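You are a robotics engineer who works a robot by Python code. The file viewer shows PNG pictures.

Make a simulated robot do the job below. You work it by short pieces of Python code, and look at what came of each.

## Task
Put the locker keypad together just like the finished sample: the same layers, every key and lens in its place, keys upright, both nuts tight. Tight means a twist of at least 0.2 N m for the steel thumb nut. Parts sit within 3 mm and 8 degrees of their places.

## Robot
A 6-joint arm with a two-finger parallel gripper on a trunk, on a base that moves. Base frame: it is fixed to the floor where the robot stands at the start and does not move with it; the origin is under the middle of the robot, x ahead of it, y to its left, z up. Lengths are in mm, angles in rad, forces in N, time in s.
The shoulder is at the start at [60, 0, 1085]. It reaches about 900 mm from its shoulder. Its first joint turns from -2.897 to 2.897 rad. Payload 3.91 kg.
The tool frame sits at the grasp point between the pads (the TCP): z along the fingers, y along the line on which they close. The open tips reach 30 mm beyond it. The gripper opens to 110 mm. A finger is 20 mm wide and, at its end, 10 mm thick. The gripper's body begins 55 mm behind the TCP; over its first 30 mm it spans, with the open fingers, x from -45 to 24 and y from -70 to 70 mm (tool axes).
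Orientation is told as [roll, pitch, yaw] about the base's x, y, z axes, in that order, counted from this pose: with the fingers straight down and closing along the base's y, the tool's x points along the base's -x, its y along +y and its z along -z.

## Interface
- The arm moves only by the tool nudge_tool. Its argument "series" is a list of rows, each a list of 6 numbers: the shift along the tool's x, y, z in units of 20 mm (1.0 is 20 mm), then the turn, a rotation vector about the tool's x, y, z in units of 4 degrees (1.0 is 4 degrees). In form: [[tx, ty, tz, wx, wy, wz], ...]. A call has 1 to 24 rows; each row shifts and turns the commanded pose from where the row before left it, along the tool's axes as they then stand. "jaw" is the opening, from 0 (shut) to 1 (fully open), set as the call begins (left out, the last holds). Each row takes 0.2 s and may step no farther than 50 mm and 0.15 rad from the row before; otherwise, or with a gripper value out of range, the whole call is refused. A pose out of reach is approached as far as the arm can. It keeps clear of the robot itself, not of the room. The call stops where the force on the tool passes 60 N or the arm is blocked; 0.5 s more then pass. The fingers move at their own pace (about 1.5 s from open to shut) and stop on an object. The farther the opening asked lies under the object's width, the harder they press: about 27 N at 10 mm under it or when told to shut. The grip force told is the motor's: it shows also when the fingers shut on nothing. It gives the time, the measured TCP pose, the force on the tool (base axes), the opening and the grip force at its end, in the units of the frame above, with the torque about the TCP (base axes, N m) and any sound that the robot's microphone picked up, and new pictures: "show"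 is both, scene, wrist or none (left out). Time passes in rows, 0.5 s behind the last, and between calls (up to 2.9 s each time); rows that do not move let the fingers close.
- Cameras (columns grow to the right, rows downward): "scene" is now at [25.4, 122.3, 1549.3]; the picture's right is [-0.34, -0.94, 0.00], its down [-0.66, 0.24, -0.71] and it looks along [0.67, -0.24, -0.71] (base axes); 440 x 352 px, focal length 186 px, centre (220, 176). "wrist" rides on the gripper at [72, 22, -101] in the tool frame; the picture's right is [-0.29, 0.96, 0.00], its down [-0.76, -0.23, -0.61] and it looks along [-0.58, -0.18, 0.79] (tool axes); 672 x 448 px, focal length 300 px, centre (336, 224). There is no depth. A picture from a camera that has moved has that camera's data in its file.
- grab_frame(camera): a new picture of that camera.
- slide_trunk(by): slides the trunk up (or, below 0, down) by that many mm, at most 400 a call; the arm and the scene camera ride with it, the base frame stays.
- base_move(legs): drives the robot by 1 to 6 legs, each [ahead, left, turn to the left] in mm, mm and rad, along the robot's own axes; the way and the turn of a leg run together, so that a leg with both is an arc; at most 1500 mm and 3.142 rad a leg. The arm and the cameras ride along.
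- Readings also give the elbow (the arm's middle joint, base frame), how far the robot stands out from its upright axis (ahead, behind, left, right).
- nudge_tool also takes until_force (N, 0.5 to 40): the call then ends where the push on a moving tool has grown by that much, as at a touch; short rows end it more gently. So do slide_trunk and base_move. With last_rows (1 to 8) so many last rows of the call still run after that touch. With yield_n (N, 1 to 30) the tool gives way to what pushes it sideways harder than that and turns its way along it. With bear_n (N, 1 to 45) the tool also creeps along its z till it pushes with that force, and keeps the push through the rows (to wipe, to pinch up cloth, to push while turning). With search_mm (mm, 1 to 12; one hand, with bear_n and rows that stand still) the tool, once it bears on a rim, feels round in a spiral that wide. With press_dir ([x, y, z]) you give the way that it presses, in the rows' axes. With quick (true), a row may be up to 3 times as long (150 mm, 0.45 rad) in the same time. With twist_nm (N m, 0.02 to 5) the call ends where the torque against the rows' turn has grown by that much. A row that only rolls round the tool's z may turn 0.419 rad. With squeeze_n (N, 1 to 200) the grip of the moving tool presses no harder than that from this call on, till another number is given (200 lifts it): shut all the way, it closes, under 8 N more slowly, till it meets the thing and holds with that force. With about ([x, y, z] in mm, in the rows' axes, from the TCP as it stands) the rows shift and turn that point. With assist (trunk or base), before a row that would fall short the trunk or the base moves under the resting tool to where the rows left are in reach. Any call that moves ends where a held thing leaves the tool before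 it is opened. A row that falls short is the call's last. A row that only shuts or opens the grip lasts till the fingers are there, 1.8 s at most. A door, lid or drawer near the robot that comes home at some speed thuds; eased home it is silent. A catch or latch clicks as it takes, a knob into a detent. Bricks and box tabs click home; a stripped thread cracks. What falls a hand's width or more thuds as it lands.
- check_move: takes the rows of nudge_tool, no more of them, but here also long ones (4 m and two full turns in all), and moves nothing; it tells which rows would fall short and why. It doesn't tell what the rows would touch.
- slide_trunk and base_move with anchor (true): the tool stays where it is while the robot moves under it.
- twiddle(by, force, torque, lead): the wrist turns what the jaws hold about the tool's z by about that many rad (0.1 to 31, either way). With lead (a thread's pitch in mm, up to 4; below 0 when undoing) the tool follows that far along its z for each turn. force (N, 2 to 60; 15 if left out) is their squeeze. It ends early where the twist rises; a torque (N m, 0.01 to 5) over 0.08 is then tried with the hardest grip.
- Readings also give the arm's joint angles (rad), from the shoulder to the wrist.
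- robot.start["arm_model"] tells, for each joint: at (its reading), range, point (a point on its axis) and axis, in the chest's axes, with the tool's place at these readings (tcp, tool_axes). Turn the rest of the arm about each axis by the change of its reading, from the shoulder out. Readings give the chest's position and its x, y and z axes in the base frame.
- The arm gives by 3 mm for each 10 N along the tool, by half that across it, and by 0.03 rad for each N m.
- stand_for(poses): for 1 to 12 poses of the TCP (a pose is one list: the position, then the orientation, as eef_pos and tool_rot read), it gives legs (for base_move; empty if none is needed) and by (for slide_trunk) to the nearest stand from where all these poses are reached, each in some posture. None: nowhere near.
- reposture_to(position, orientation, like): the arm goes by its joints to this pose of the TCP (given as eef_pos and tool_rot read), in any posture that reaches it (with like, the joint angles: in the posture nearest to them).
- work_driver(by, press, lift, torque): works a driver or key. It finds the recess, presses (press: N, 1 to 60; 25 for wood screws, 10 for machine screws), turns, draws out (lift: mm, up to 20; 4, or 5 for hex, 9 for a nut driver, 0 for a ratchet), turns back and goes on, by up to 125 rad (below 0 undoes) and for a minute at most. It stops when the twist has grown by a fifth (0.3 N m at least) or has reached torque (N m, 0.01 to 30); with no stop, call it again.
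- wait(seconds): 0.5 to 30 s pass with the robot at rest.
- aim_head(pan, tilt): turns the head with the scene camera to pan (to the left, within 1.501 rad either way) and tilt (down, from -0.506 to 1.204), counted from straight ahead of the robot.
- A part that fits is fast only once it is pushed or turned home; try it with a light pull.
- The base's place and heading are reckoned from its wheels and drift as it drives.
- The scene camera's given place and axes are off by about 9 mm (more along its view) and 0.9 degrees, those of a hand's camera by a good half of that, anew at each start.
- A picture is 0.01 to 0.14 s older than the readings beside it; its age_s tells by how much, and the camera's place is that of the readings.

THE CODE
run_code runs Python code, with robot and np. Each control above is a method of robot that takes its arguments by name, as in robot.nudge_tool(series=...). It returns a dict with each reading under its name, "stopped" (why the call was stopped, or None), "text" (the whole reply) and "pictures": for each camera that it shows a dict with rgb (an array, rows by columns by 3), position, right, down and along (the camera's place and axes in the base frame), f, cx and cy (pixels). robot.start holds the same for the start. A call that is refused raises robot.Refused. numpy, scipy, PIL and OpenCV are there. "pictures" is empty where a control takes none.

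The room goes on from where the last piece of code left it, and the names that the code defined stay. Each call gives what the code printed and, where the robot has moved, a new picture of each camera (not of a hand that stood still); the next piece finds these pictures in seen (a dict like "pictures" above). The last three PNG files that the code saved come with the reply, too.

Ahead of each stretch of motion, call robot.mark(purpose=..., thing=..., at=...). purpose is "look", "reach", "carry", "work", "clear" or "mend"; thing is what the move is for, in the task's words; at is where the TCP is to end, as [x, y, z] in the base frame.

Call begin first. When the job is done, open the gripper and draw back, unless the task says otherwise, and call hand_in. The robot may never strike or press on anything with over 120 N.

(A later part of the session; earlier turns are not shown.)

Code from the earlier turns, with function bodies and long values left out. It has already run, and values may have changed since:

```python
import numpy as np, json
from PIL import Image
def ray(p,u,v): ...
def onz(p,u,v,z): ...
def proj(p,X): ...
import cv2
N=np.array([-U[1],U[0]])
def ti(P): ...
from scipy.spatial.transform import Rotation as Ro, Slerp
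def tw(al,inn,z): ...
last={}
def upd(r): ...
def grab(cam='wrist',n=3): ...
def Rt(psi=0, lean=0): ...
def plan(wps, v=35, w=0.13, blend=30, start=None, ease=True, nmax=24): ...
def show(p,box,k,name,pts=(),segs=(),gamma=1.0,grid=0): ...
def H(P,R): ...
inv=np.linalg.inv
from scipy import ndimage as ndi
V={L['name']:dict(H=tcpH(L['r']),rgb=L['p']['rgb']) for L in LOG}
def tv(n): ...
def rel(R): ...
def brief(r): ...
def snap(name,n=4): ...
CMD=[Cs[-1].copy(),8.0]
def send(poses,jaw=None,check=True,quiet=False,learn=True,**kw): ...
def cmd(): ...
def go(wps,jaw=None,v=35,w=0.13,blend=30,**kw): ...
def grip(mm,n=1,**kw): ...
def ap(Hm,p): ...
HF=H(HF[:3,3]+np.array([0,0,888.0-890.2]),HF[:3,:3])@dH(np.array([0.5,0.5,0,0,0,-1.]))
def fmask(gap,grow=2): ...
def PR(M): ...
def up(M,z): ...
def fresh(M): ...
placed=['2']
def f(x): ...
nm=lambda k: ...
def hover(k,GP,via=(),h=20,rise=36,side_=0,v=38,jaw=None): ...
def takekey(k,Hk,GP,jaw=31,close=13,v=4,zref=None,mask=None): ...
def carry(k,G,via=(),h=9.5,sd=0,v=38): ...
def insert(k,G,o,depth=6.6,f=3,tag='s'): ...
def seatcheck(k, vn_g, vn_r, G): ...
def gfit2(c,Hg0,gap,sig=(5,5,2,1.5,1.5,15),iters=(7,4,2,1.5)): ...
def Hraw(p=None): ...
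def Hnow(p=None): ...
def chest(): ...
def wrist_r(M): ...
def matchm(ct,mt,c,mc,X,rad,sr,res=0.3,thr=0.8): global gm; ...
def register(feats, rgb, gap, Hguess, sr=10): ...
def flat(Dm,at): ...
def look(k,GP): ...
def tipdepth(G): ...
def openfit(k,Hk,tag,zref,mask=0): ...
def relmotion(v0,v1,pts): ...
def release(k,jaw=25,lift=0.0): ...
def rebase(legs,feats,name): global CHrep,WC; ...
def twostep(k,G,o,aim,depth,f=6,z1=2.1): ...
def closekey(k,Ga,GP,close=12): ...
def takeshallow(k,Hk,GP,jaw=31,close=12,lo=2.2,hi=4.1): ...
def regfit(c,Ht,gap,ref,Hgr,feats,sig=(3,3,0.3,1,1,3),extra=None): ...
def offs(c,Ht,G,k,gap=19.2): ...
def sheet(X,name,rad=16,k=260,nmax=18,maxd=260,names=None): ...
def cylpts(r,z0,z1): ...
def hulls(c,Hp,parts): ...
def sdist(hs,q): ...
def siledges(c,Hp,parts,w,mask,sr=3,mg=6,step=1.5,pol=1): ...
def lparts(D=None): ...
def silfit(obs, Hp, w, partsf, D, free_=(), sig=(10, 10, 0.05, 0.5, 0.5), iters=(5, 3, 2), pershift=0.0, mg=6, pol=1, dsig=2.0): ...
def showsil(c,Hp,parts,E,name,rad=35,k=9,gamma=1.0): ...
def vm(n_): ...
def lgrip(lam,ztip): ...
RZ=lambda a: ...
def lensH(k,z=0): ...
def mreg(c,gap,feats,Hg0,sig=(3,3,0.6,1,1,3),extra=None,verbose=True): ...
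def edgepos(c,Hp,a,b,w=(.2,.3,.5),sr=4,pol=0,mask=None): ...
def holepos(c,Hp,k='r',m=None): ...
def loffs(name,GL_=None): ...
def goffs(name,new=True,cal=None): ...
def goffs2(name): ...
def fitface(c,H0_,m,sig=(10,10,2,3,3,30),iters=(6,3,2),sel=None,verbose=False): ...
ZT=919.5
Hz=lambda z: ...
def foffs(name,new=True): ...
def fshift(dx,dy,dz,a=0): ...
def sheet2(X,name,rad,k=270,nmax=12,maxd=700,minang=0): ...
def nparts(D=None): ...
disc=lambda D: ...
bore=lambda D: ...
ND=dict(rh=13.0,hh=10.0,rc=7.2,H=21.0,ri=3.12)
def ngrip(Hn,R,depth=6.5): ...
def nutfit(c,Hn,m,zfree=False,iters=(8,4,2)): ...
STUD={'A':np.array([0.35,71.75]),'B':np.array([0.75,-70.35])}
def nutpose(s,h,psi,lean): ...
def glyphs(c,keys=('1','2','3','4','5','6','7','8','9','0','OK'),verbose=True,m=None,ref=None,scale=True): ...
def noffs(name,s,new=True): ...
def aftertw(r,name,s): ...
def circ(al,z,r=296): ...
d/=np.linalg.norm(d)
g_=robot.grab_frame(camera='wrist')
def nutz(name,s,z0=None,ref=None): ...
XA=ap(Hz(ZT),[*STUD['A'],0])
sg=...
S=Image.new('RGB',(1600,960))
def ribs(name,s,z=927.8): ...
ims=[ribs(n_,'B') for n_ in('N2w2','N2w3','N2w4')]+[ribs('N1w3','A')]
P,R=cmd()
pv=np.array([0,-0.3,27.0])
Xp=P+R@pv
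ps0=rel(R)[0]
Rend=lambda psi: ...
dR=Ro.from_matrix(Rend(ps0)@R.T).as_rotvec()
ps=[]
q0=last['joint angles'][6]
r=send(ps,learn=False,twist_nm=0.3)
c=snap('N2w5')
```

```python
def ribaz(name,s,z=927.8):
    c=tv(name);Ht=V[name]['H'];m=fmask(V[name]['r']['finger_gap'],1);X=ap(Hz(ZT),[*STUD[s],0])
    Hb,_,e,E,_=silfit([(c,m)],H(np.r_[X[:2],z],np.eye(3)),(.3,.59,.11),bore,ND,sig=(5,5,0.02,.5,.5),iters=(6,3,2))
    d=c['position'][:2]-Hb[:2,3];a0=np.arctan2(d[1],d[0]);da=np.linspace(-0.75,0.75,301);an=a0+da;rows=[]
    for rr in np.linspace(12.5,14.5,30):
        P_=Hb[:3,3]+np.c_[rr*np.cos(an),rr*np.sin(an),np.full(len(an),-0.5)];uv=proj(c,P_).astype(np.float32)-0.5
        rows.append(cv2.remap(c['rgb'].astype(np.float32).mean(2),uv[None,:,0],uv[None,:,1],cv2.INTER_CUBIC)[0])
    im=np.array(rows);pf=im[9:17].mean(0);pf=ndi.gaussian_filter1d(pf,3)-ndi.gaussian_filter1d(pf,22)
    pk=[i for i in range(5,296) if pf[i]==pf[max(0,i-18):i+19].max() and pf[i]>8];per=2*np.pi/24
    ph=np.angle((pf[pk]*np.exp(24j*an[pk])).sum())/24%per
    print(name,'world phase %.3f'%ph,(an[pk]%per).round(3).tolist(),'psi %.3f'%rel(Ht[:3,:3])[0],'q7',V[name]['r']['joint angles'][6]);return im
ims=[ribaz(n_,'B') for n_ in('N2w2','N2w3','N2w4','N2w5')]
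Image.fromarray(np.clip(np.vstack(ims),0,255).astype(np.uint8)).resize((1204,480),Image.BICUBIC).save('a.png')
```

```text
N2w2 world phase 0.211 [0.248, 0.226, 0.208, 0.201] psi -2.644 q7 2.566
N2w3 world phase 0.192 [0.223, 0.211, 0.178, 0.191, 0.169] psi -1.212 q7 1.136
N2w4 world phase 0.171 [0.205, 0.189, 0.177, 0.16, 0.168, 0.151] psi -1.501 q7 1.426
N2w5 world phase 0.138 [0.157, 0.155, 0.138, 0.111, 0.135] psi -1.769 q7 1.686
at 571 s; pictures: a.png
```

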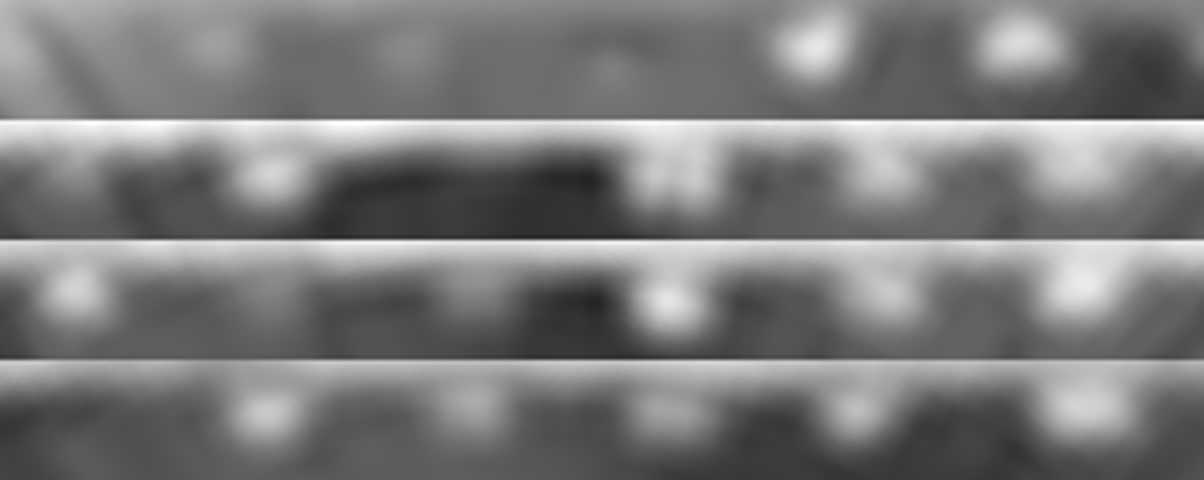

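```python
q0=last['joint angles'][6]
rows=[[0,0,0,0,0,0.049/np.radians(4)]]*8
r=upd(robot.nudge_tool(series=rows,twist_nm=0.3));brief(r);print('rolled',r['joint angles'][6]-q0,r['ft_torque'])
CMD[0]=fresh(Hnow());CMD[1]=1.0
c=snap('N2w6');Q=nutz('N2w6','B');_=ribaz('N2w6','B');show(c,(270,100,410,240),6,'a.png')
```

```text
t 571.8 T [592.88 472.96 952.99] psi,leanU,leanN -1.7898 -0.0058 0.0318 F(U,N,z) [0.17 0.88 1.3 ] M [-0.06  0.03 -0.13] gap 23.5 26.8 stop stopped in row 2: the torque grew by the amount asked; the commanded pose is now the measured one q4 0.120 q7 1.70
  | stopped in row 2: the torque grew by the amount asked; the commanded pose is now the measured one
rolled 0.017000000000000126 [-0.07, 0.02, -0.13]
keys 5 shift, yaw, scale [-0.09  0.61] [ 0.6 -1.1]
    N2w6 B nut top z 927.78 miss 0.30 psi -1.79
N2w6 world phase 0.115 [0.133, 0.131, 0.124, 0.097, 0.095] psi -1.790 q7 1.703
at 572 s; pictures: scene, wrist, a.png
```

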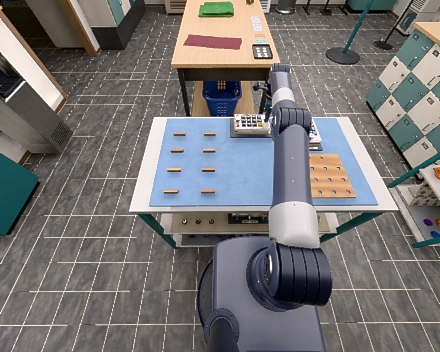

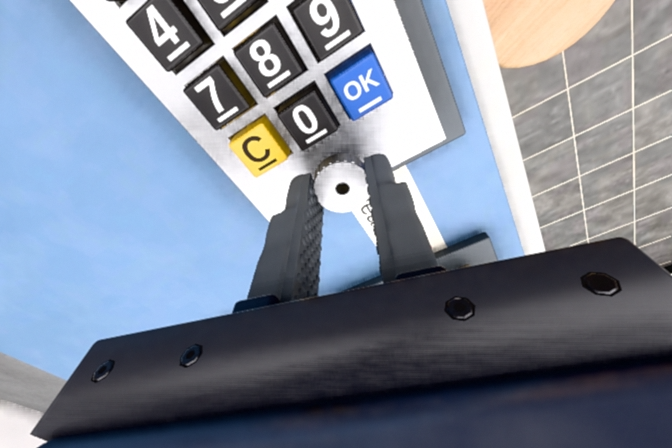

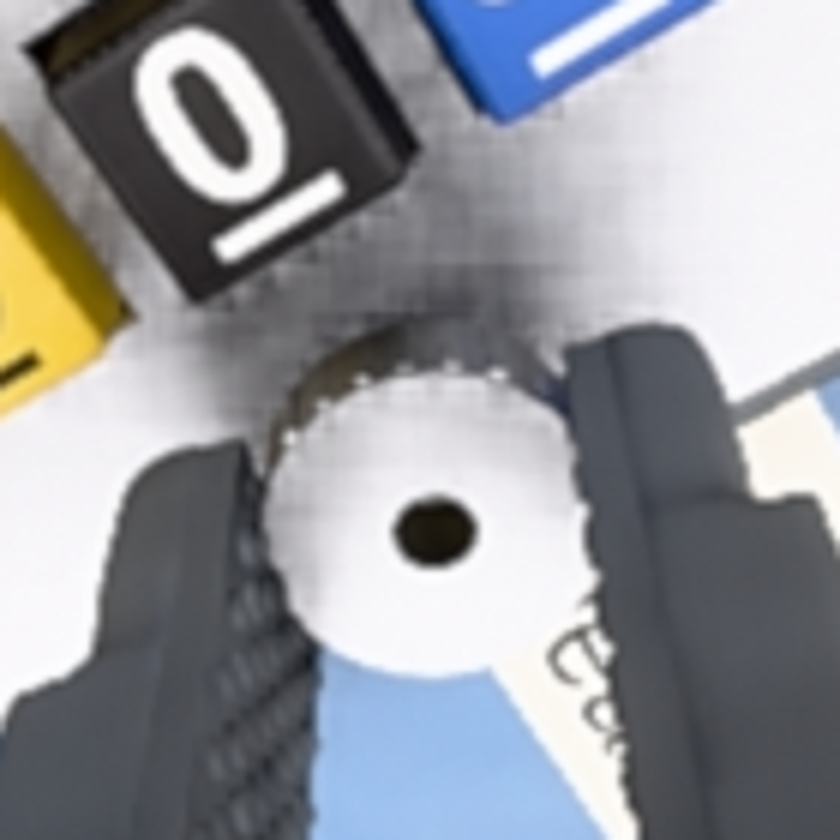

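```python
q0=last['joint angles'][6]
rows=[[0,0,0,0,0,0.011/np.radians(4)]]*2+[[0]*6]*2
r=upd(robot.nudge_tool(series=rows));brief(r);print('rolled',r['joint angles'][6]-q0,r['ft_torque'])
CMD[0]=fresh(Hnow());CMD[1]=1.0
c=snap('N2w7');_=ribaz('N2w7','B')
```

```text
t 572.7 T [593.79 472.94 953.09] psi,leanU,leanN -1.7988 -0.0019 0.0355 F(U,N,z) [ 0.6   4.06 -0.6 ] M [-0.1  -0.02  0.21] gap 23.5 27.4 stop None q4 0.143 q7 1.71
  | mean force: [0.45, 2.03, -0.14]
rolled 0.010999999999999899 [-0.09, -0.04, 0.21]
N2w7 world phase 0.113 [0.127, 0.126, 0.119, 0.102, 0.1] psi -1.799 q7 1.714
at 573 s; pictures: scene, wrist
```

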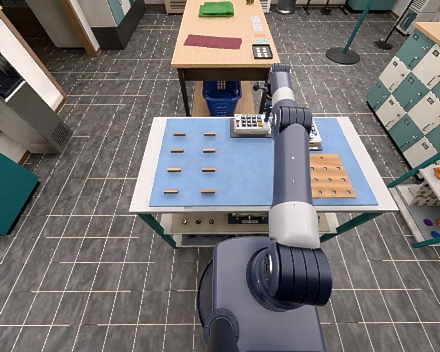

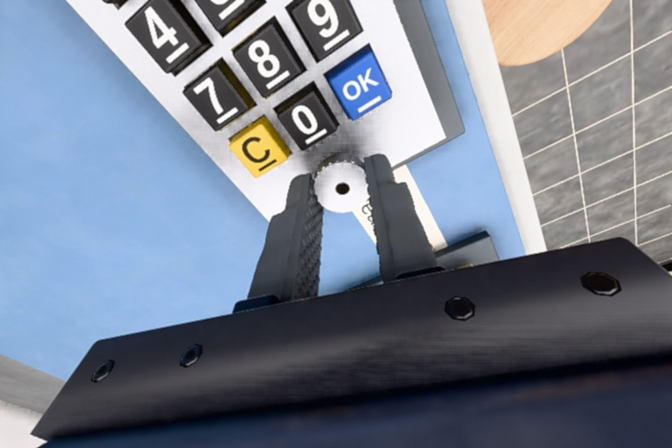

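```python
q0=last['joint angles'][6]
rows=[[0,0,0,0,0,0.007/np.radians(4)]]*2+[[0]*6]*2
r=upd(robot.nudge_tool(series=rows));brief(r);print('rolled',r['joint angles'][6]-q0,r['ft_torque'])
CMD[0]=fresh(Hnow());CMD[1]=1.0
c=snap('N2w8');_=ribaz('N2w8','B')
```

```text
t 573.6 T [593.46 473.2  953.29] psi,leanU,leanN -1.8068 0.0007 0.0318 F(U,N,z) [ 0.67 -0.23 -0.5 ] M [-0.05 -0.04  0.34] gap 23.5 26.8 stop None q4 0.122 q7 1.72
  | mean force: [0.71, 0.38, -0.04]
rolled 0.010000000000000009 [-0.04, -0.05, 0.34]
N2w8 world phase 0.112 [0.152, 0.125, 0.123, 0.107, 0.09, 0.108] psi -1.807 q7 1.724
at 574 s; pictures: scene, wrist
```

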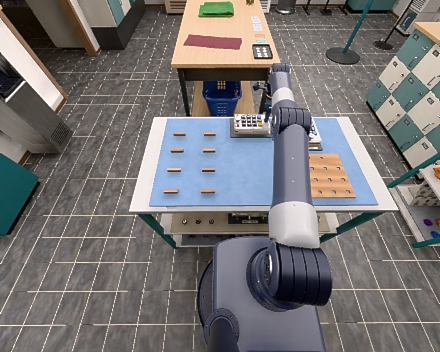

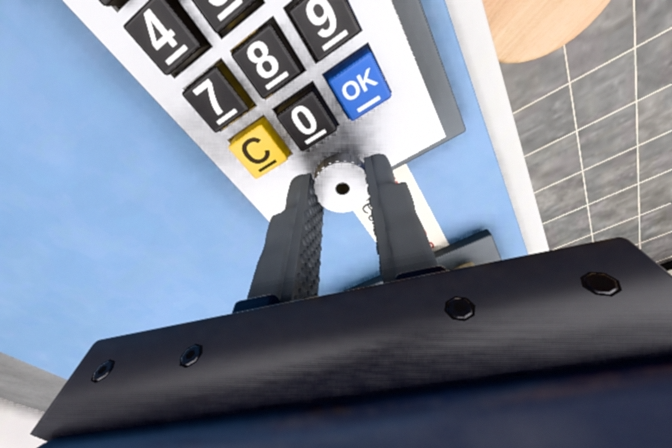

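```python
placed.append('nutB')
robot.mark(purpose="clear",thing="second thumb nut",at=[*(cmd()[0]+[0,0,20])])
r=grip(38,quiet=True)
XA=ap(Hz(ZT),[*STUD['A'],0]);XA[2]=928.0
dA=XA[:2]-ap(chest(),[59.8,0,0])[:2];dA/=np.linalg.norm(dA)
RA=Ro.from_rotvec(np.array([dA[1],-dA[0],0])*0.048).as_matrix()@Rt(-1.6,0)
HgA=ngrip(H(XA,np.eye(3)),RA,depth=6.5);print(ti(HgA[:3,3]),wrist_r(HgA),wrist_r(up(HgA,24)))
robot.mark(purpose="reach",thing="first thumb nut",at=[*HgA[:3,3]])
P,R=cmd()
r=go([(P+[0,0,22]-2*np.r_[N,0],R),PR(up(HgA,24)),PR(up(HgA,11))],v=26,blend=9)
c=snap('N1c');Q=nutz('N1c','A',z0=928.0);print('in tool',ap(inv(V['N1c']['H']),Q));show(c,(270,90,410,230),6,'a.png')
```

```text
[451.31 470.11 951.49] 691.2824662562805 692.6743535180179
t 576.4 T [451.58 470.32 961.3 ] psi,leanU,leanN -1.6121 -0.0061 0.0451 F(U,N,z) [0.33 0.14 1.  ] M [ 0.    0.01 -0.02] gap 38.2 0.0 stop None q4 0.166 q7 1.73
  err UNz [ 0.26  0.21 -1.19] rot [ -2.61   0.94 -12.26]
keys 3 shift, yaw, scale [-0.11  0.53] [-0.8 -0.5]
    N1c A nut top z 928.12 miss 0.10 psi -1.61
in tool [ 0.63 -0.88 33.18]
at 576 s; pictures: scene, wrist, a.png
```

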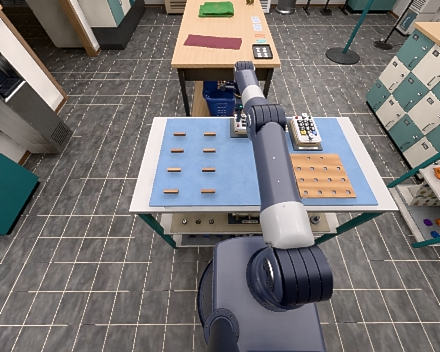

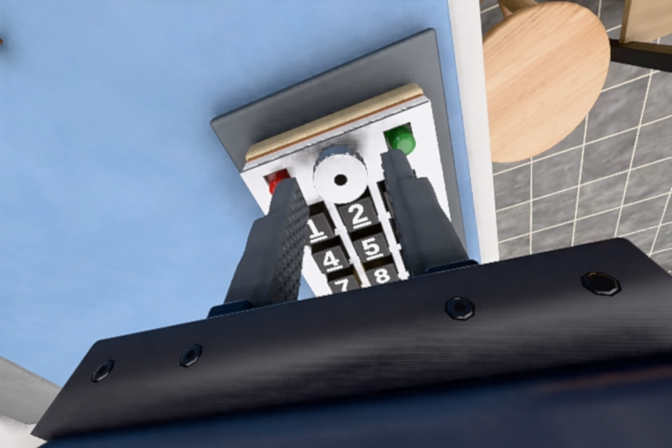

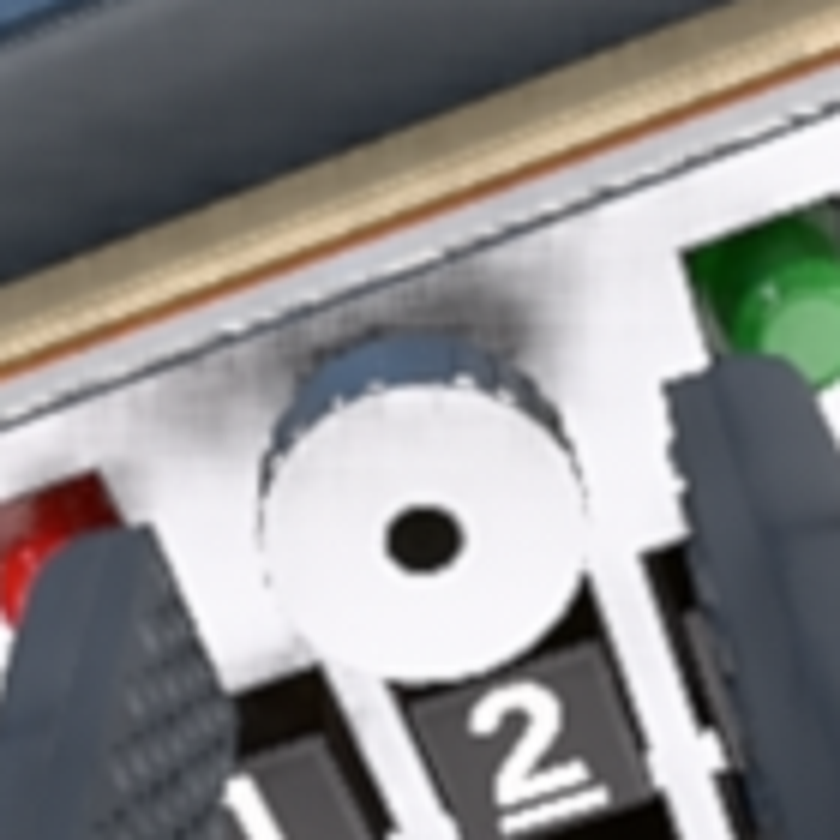

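```python
P,R=cmd();Pt=P+R@np.array([0.3,0,0])+[0,0,-9.6]
r=send(plan([(Pt,R)],v=4,start=cmd()),learn=False,quiet=True)
c=snap('N1d');Q=nutz('N1d','A',z0=928.0);t_=ap(inv(V['N1d']['H']),Q);print('in tool',t_)
assert abs(t_[0])<1.8 and abs(t_[1])<1.5 and 22<t_[2]<25.5
robot.mark(purpose="work",thing="first thumb nut",at=[*cmd()[0]])
r=grip(12)
c=snap('N1e');_=ribaz('N1e','A',928.0)
q0=last['joint angles'][6]
rows=[[0,0,0,0,0,0.0085/np.radians(4)]]*3+[[0]*6]*2
r=upd(robot.nudge_tool(series=rows));brief(r);print('rolled',r['joint angles'][6]-q0,r['ft_torque'])
CMD[0]=fresh(Hnow());CMD[1]=1.0
c=snap('N1f');_=ribaz('N1f','A',928.0)
```

```text
keys 3 shift, yaw, scale [-0.3  -0.04] [-0.8 -0.7]
    N1d A nut top z 928.09 miss 0.15 psi -1.61
in tool [-1.26 -1.47 24.42]
t 578.3 T [450.43 469.39 952.26] psi,leanU,leanN -1.6102 -0.0062 0.0512 F(U,N,z) [ 0.24 -2.39 -0.1 ] M [-0.08 -0.01  0.02] gap 24.5 26.5 stop None q4 0.187 q7 1.73
  | mean force: [-0.07, -1.62, 0.55]
  err UNz [-0.72 -0.84 -0.03] rot [ 4.8   0.47 -4.31]
N1e world phase 0.132 [0.148, 0.146, 0.115, 0.113] psi -1.610 q7 1.733
t 579.4 T [449.79 469.93 952.62] psi,leanU,leanN -1.6316 -0.0059 0.0427 F(U,N,z) [-0.46 -3.88  0.2 ] M [-0.14 -0.01  0.28] gap 24.5 26.9 stop None q4 0.159 q7 1.75
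  | mean force: [-0.62, -3.49, 0.73]
rolled 0.018999999999999906 [-0.13, -0.04, 0.28]
N1f world phase 0.131 [0.158, 0.136, 0.139, 0.103, 0.126] psi -1.632 q7 1.752
at 579 s; pictures: scene, wrist
```

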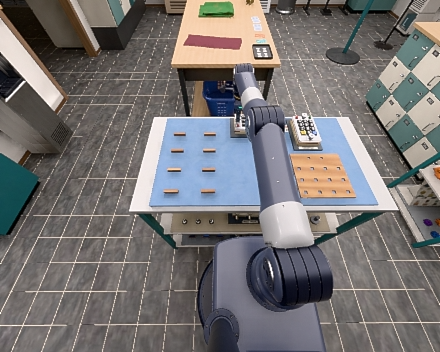

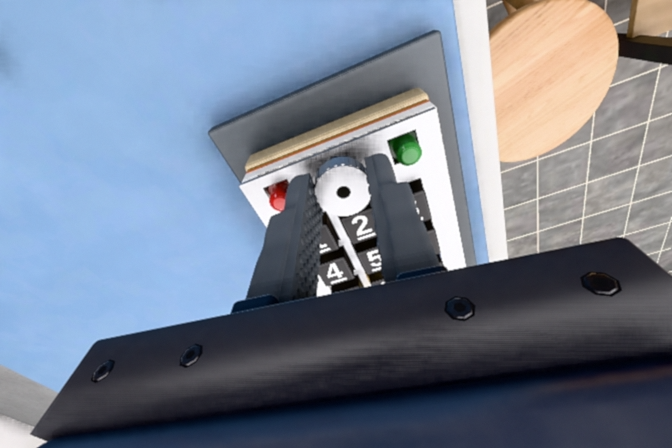

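```python
Hend=H(tw(625,400,1010),Rt(-0.25,0.42));print(wrist_r(Hend))
robot.mark(purpose="clear",thing="finished keypad",at=[*Hend[:3,3]])
r=grip(44,quiet=True)
P,R=cmd()
r=go([(P+[0,0,42]-3*np.r_[N,0],R),PR(Hend)],v=26,w=0.14,blend=18)
c=snap('End',6);show(c,(0,0,672,448),2.4,'a.png')
```

```text
553.4345777414975
t 583.5 T [ 625.86  398.97 1010.26] psi,leanU,leanN -0.2604 0.1031 0.4032 F(U,N,z) [ 0.37 -0.18 -1.3 ] M [ 0.01 -0.    0.03] gap 44.6 0.0 stop None q4 1.166 q7 0.18
  err UNz [ 0.86 -1.03  0.26] rot [ 9.84  1.42 -8.7 ]
at 583 s; pictures: scene, wrist, a.png
```

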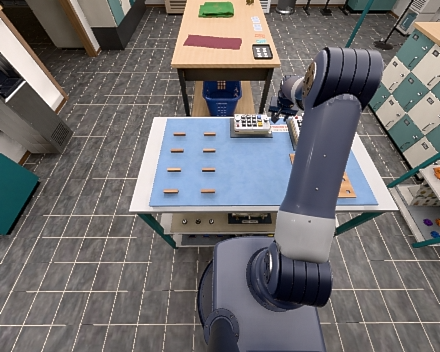

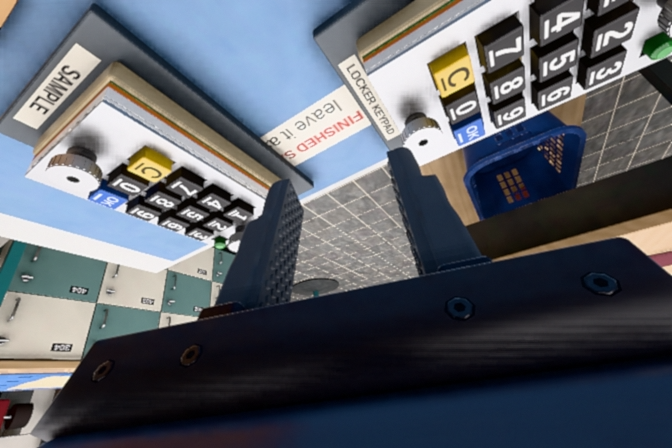

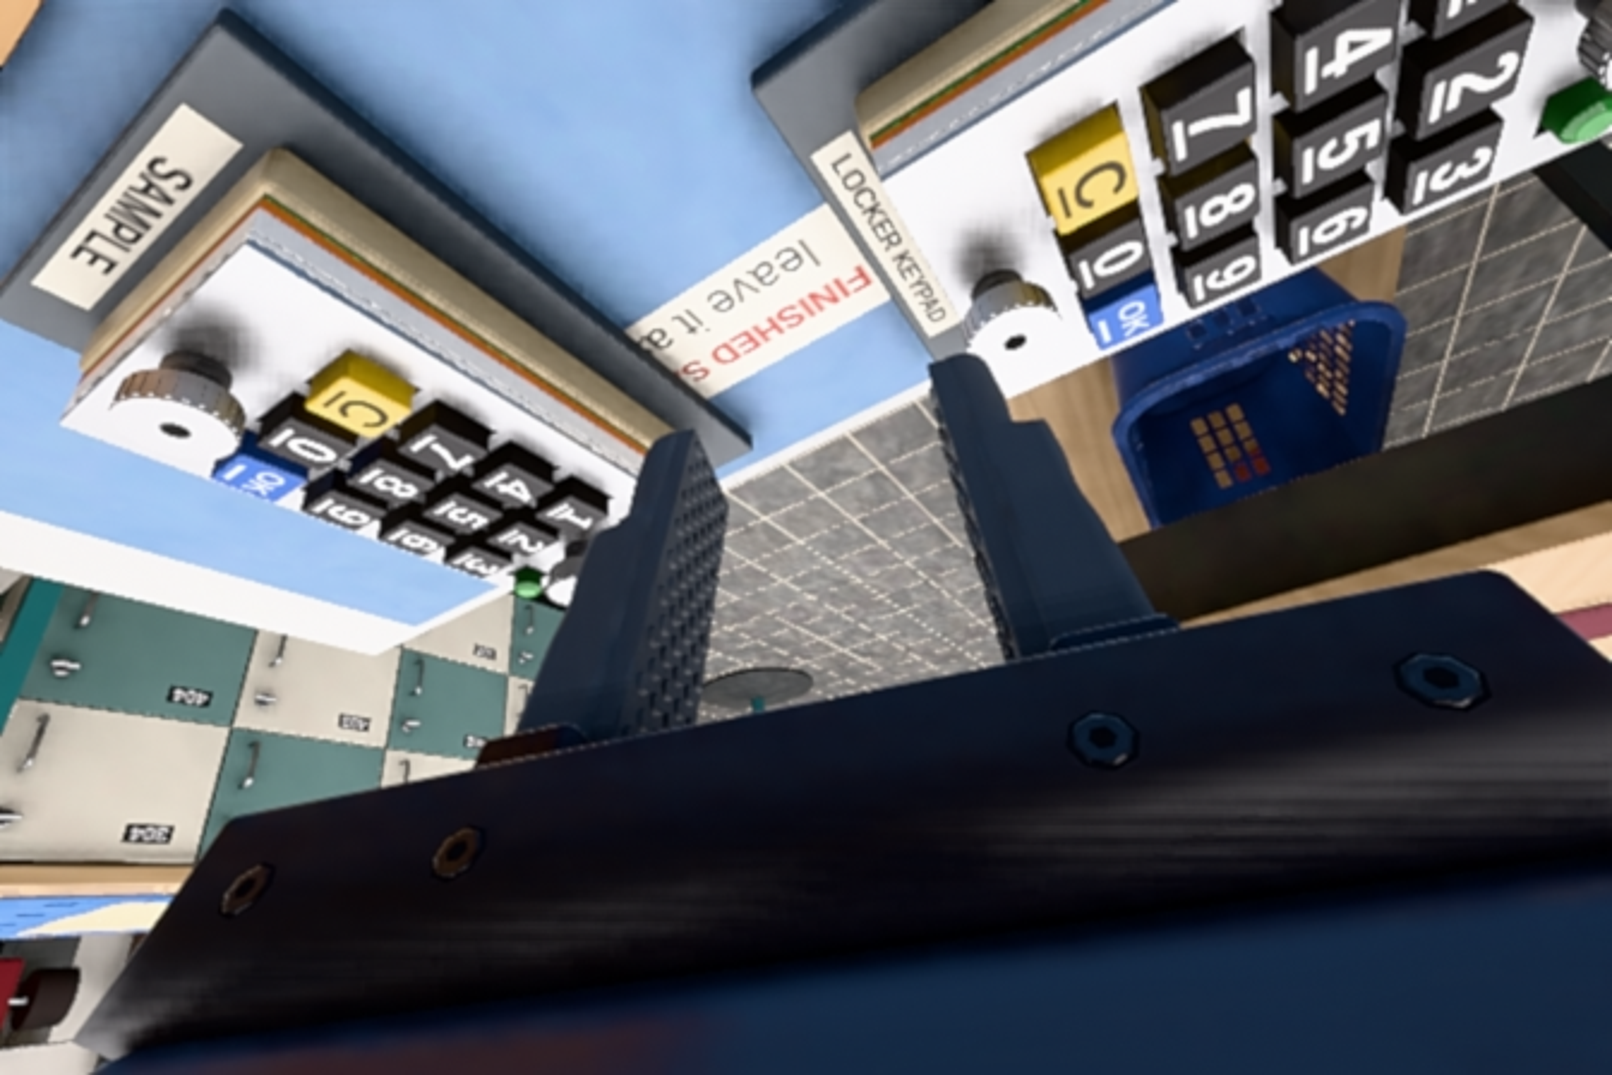

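```python
def sideview(c,P0,e1,L,z0=868,z1=912,res=0.12):
    s_=np.arange(0,L,res);zz=np.arange(z1,z0,-res);S_,Z_=np.meshgrid(s_,zz)
    P_=np.stack([P0[0]+S_*e1[0],P0[1]+S_*e1[1],Z_],-1);uv=proj(c,P_).astype(np.float32)-0.5
    return cv2.remap(c['rgb'],uv[...,0],uv[...,1],cv2.INTER_CUBIC)
mine=sideview(c,ap(HF,[-52,-90,0]),HF[:3,1],100)
A1=onz(c,248/2.4,240/2.4,905.8);A2=onz(c,630/2.4,482/2.4,905.8);e1=(A2-A1)/np.linalg.norm(A2-A1);print(ti(A1),ti(A2))
smp=sideview(c,A1-6*e1,e1,100)
Image.fromarray(np.hstack([mine,np.zeros((mine.shape[0],10,3),np.uint8),smp])).save('a.png')
S=Image.new('RGB',(1400,700));S.paste(show(c,(385,85,455,155),10,None),(0,0));S.paste(show(c,(35,125,115,205),8.75,None),(700,0));S.save('b.png')
ps_=grab('scene',6);show(ps_,(140,95,390,220),6,'c.png')
```

```text
[740.4  348.09 905.8 ] [741.37 480.93 905.8 ]
at 583 s; pictures: a.png, b.png, c.png
```

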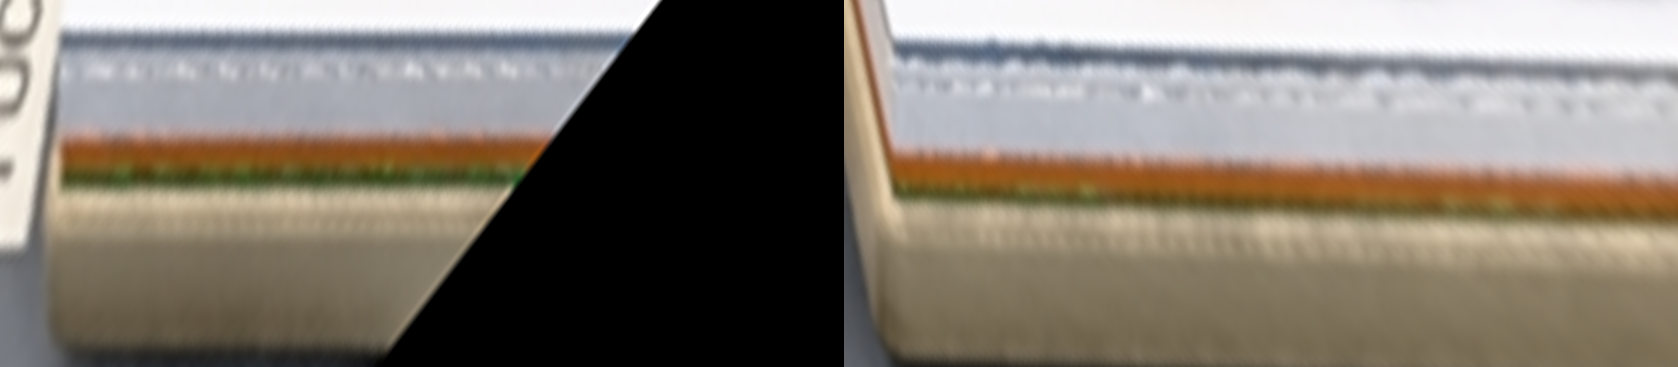

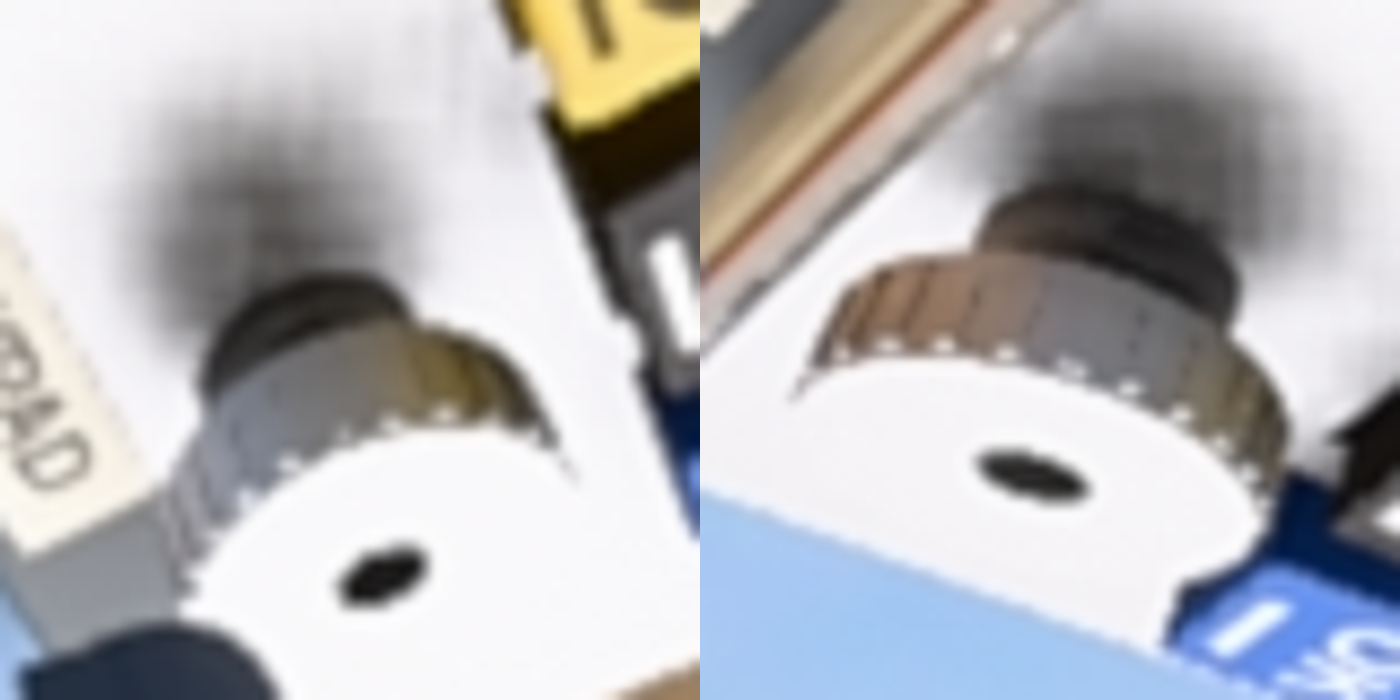

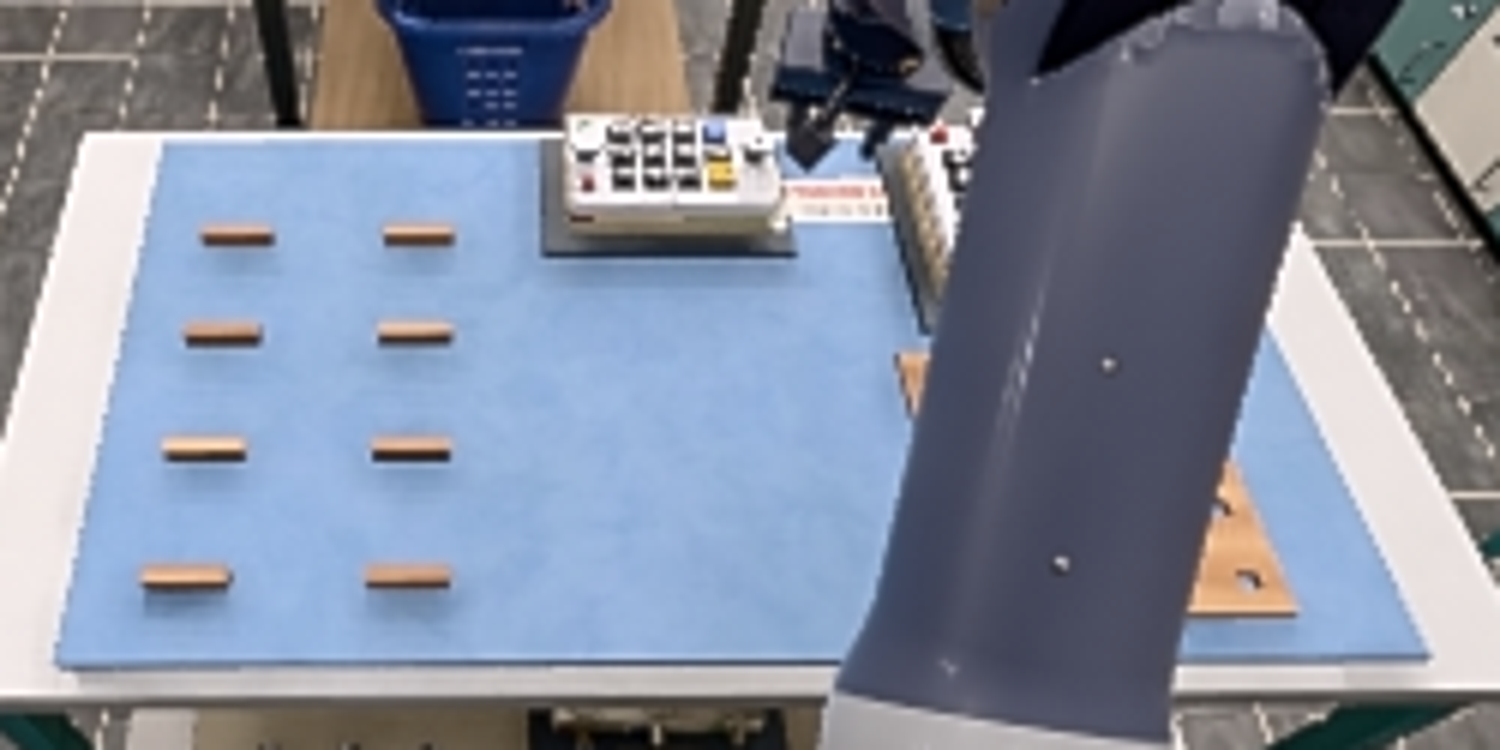

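Request:
hand_in()

```text
Handed in.
```

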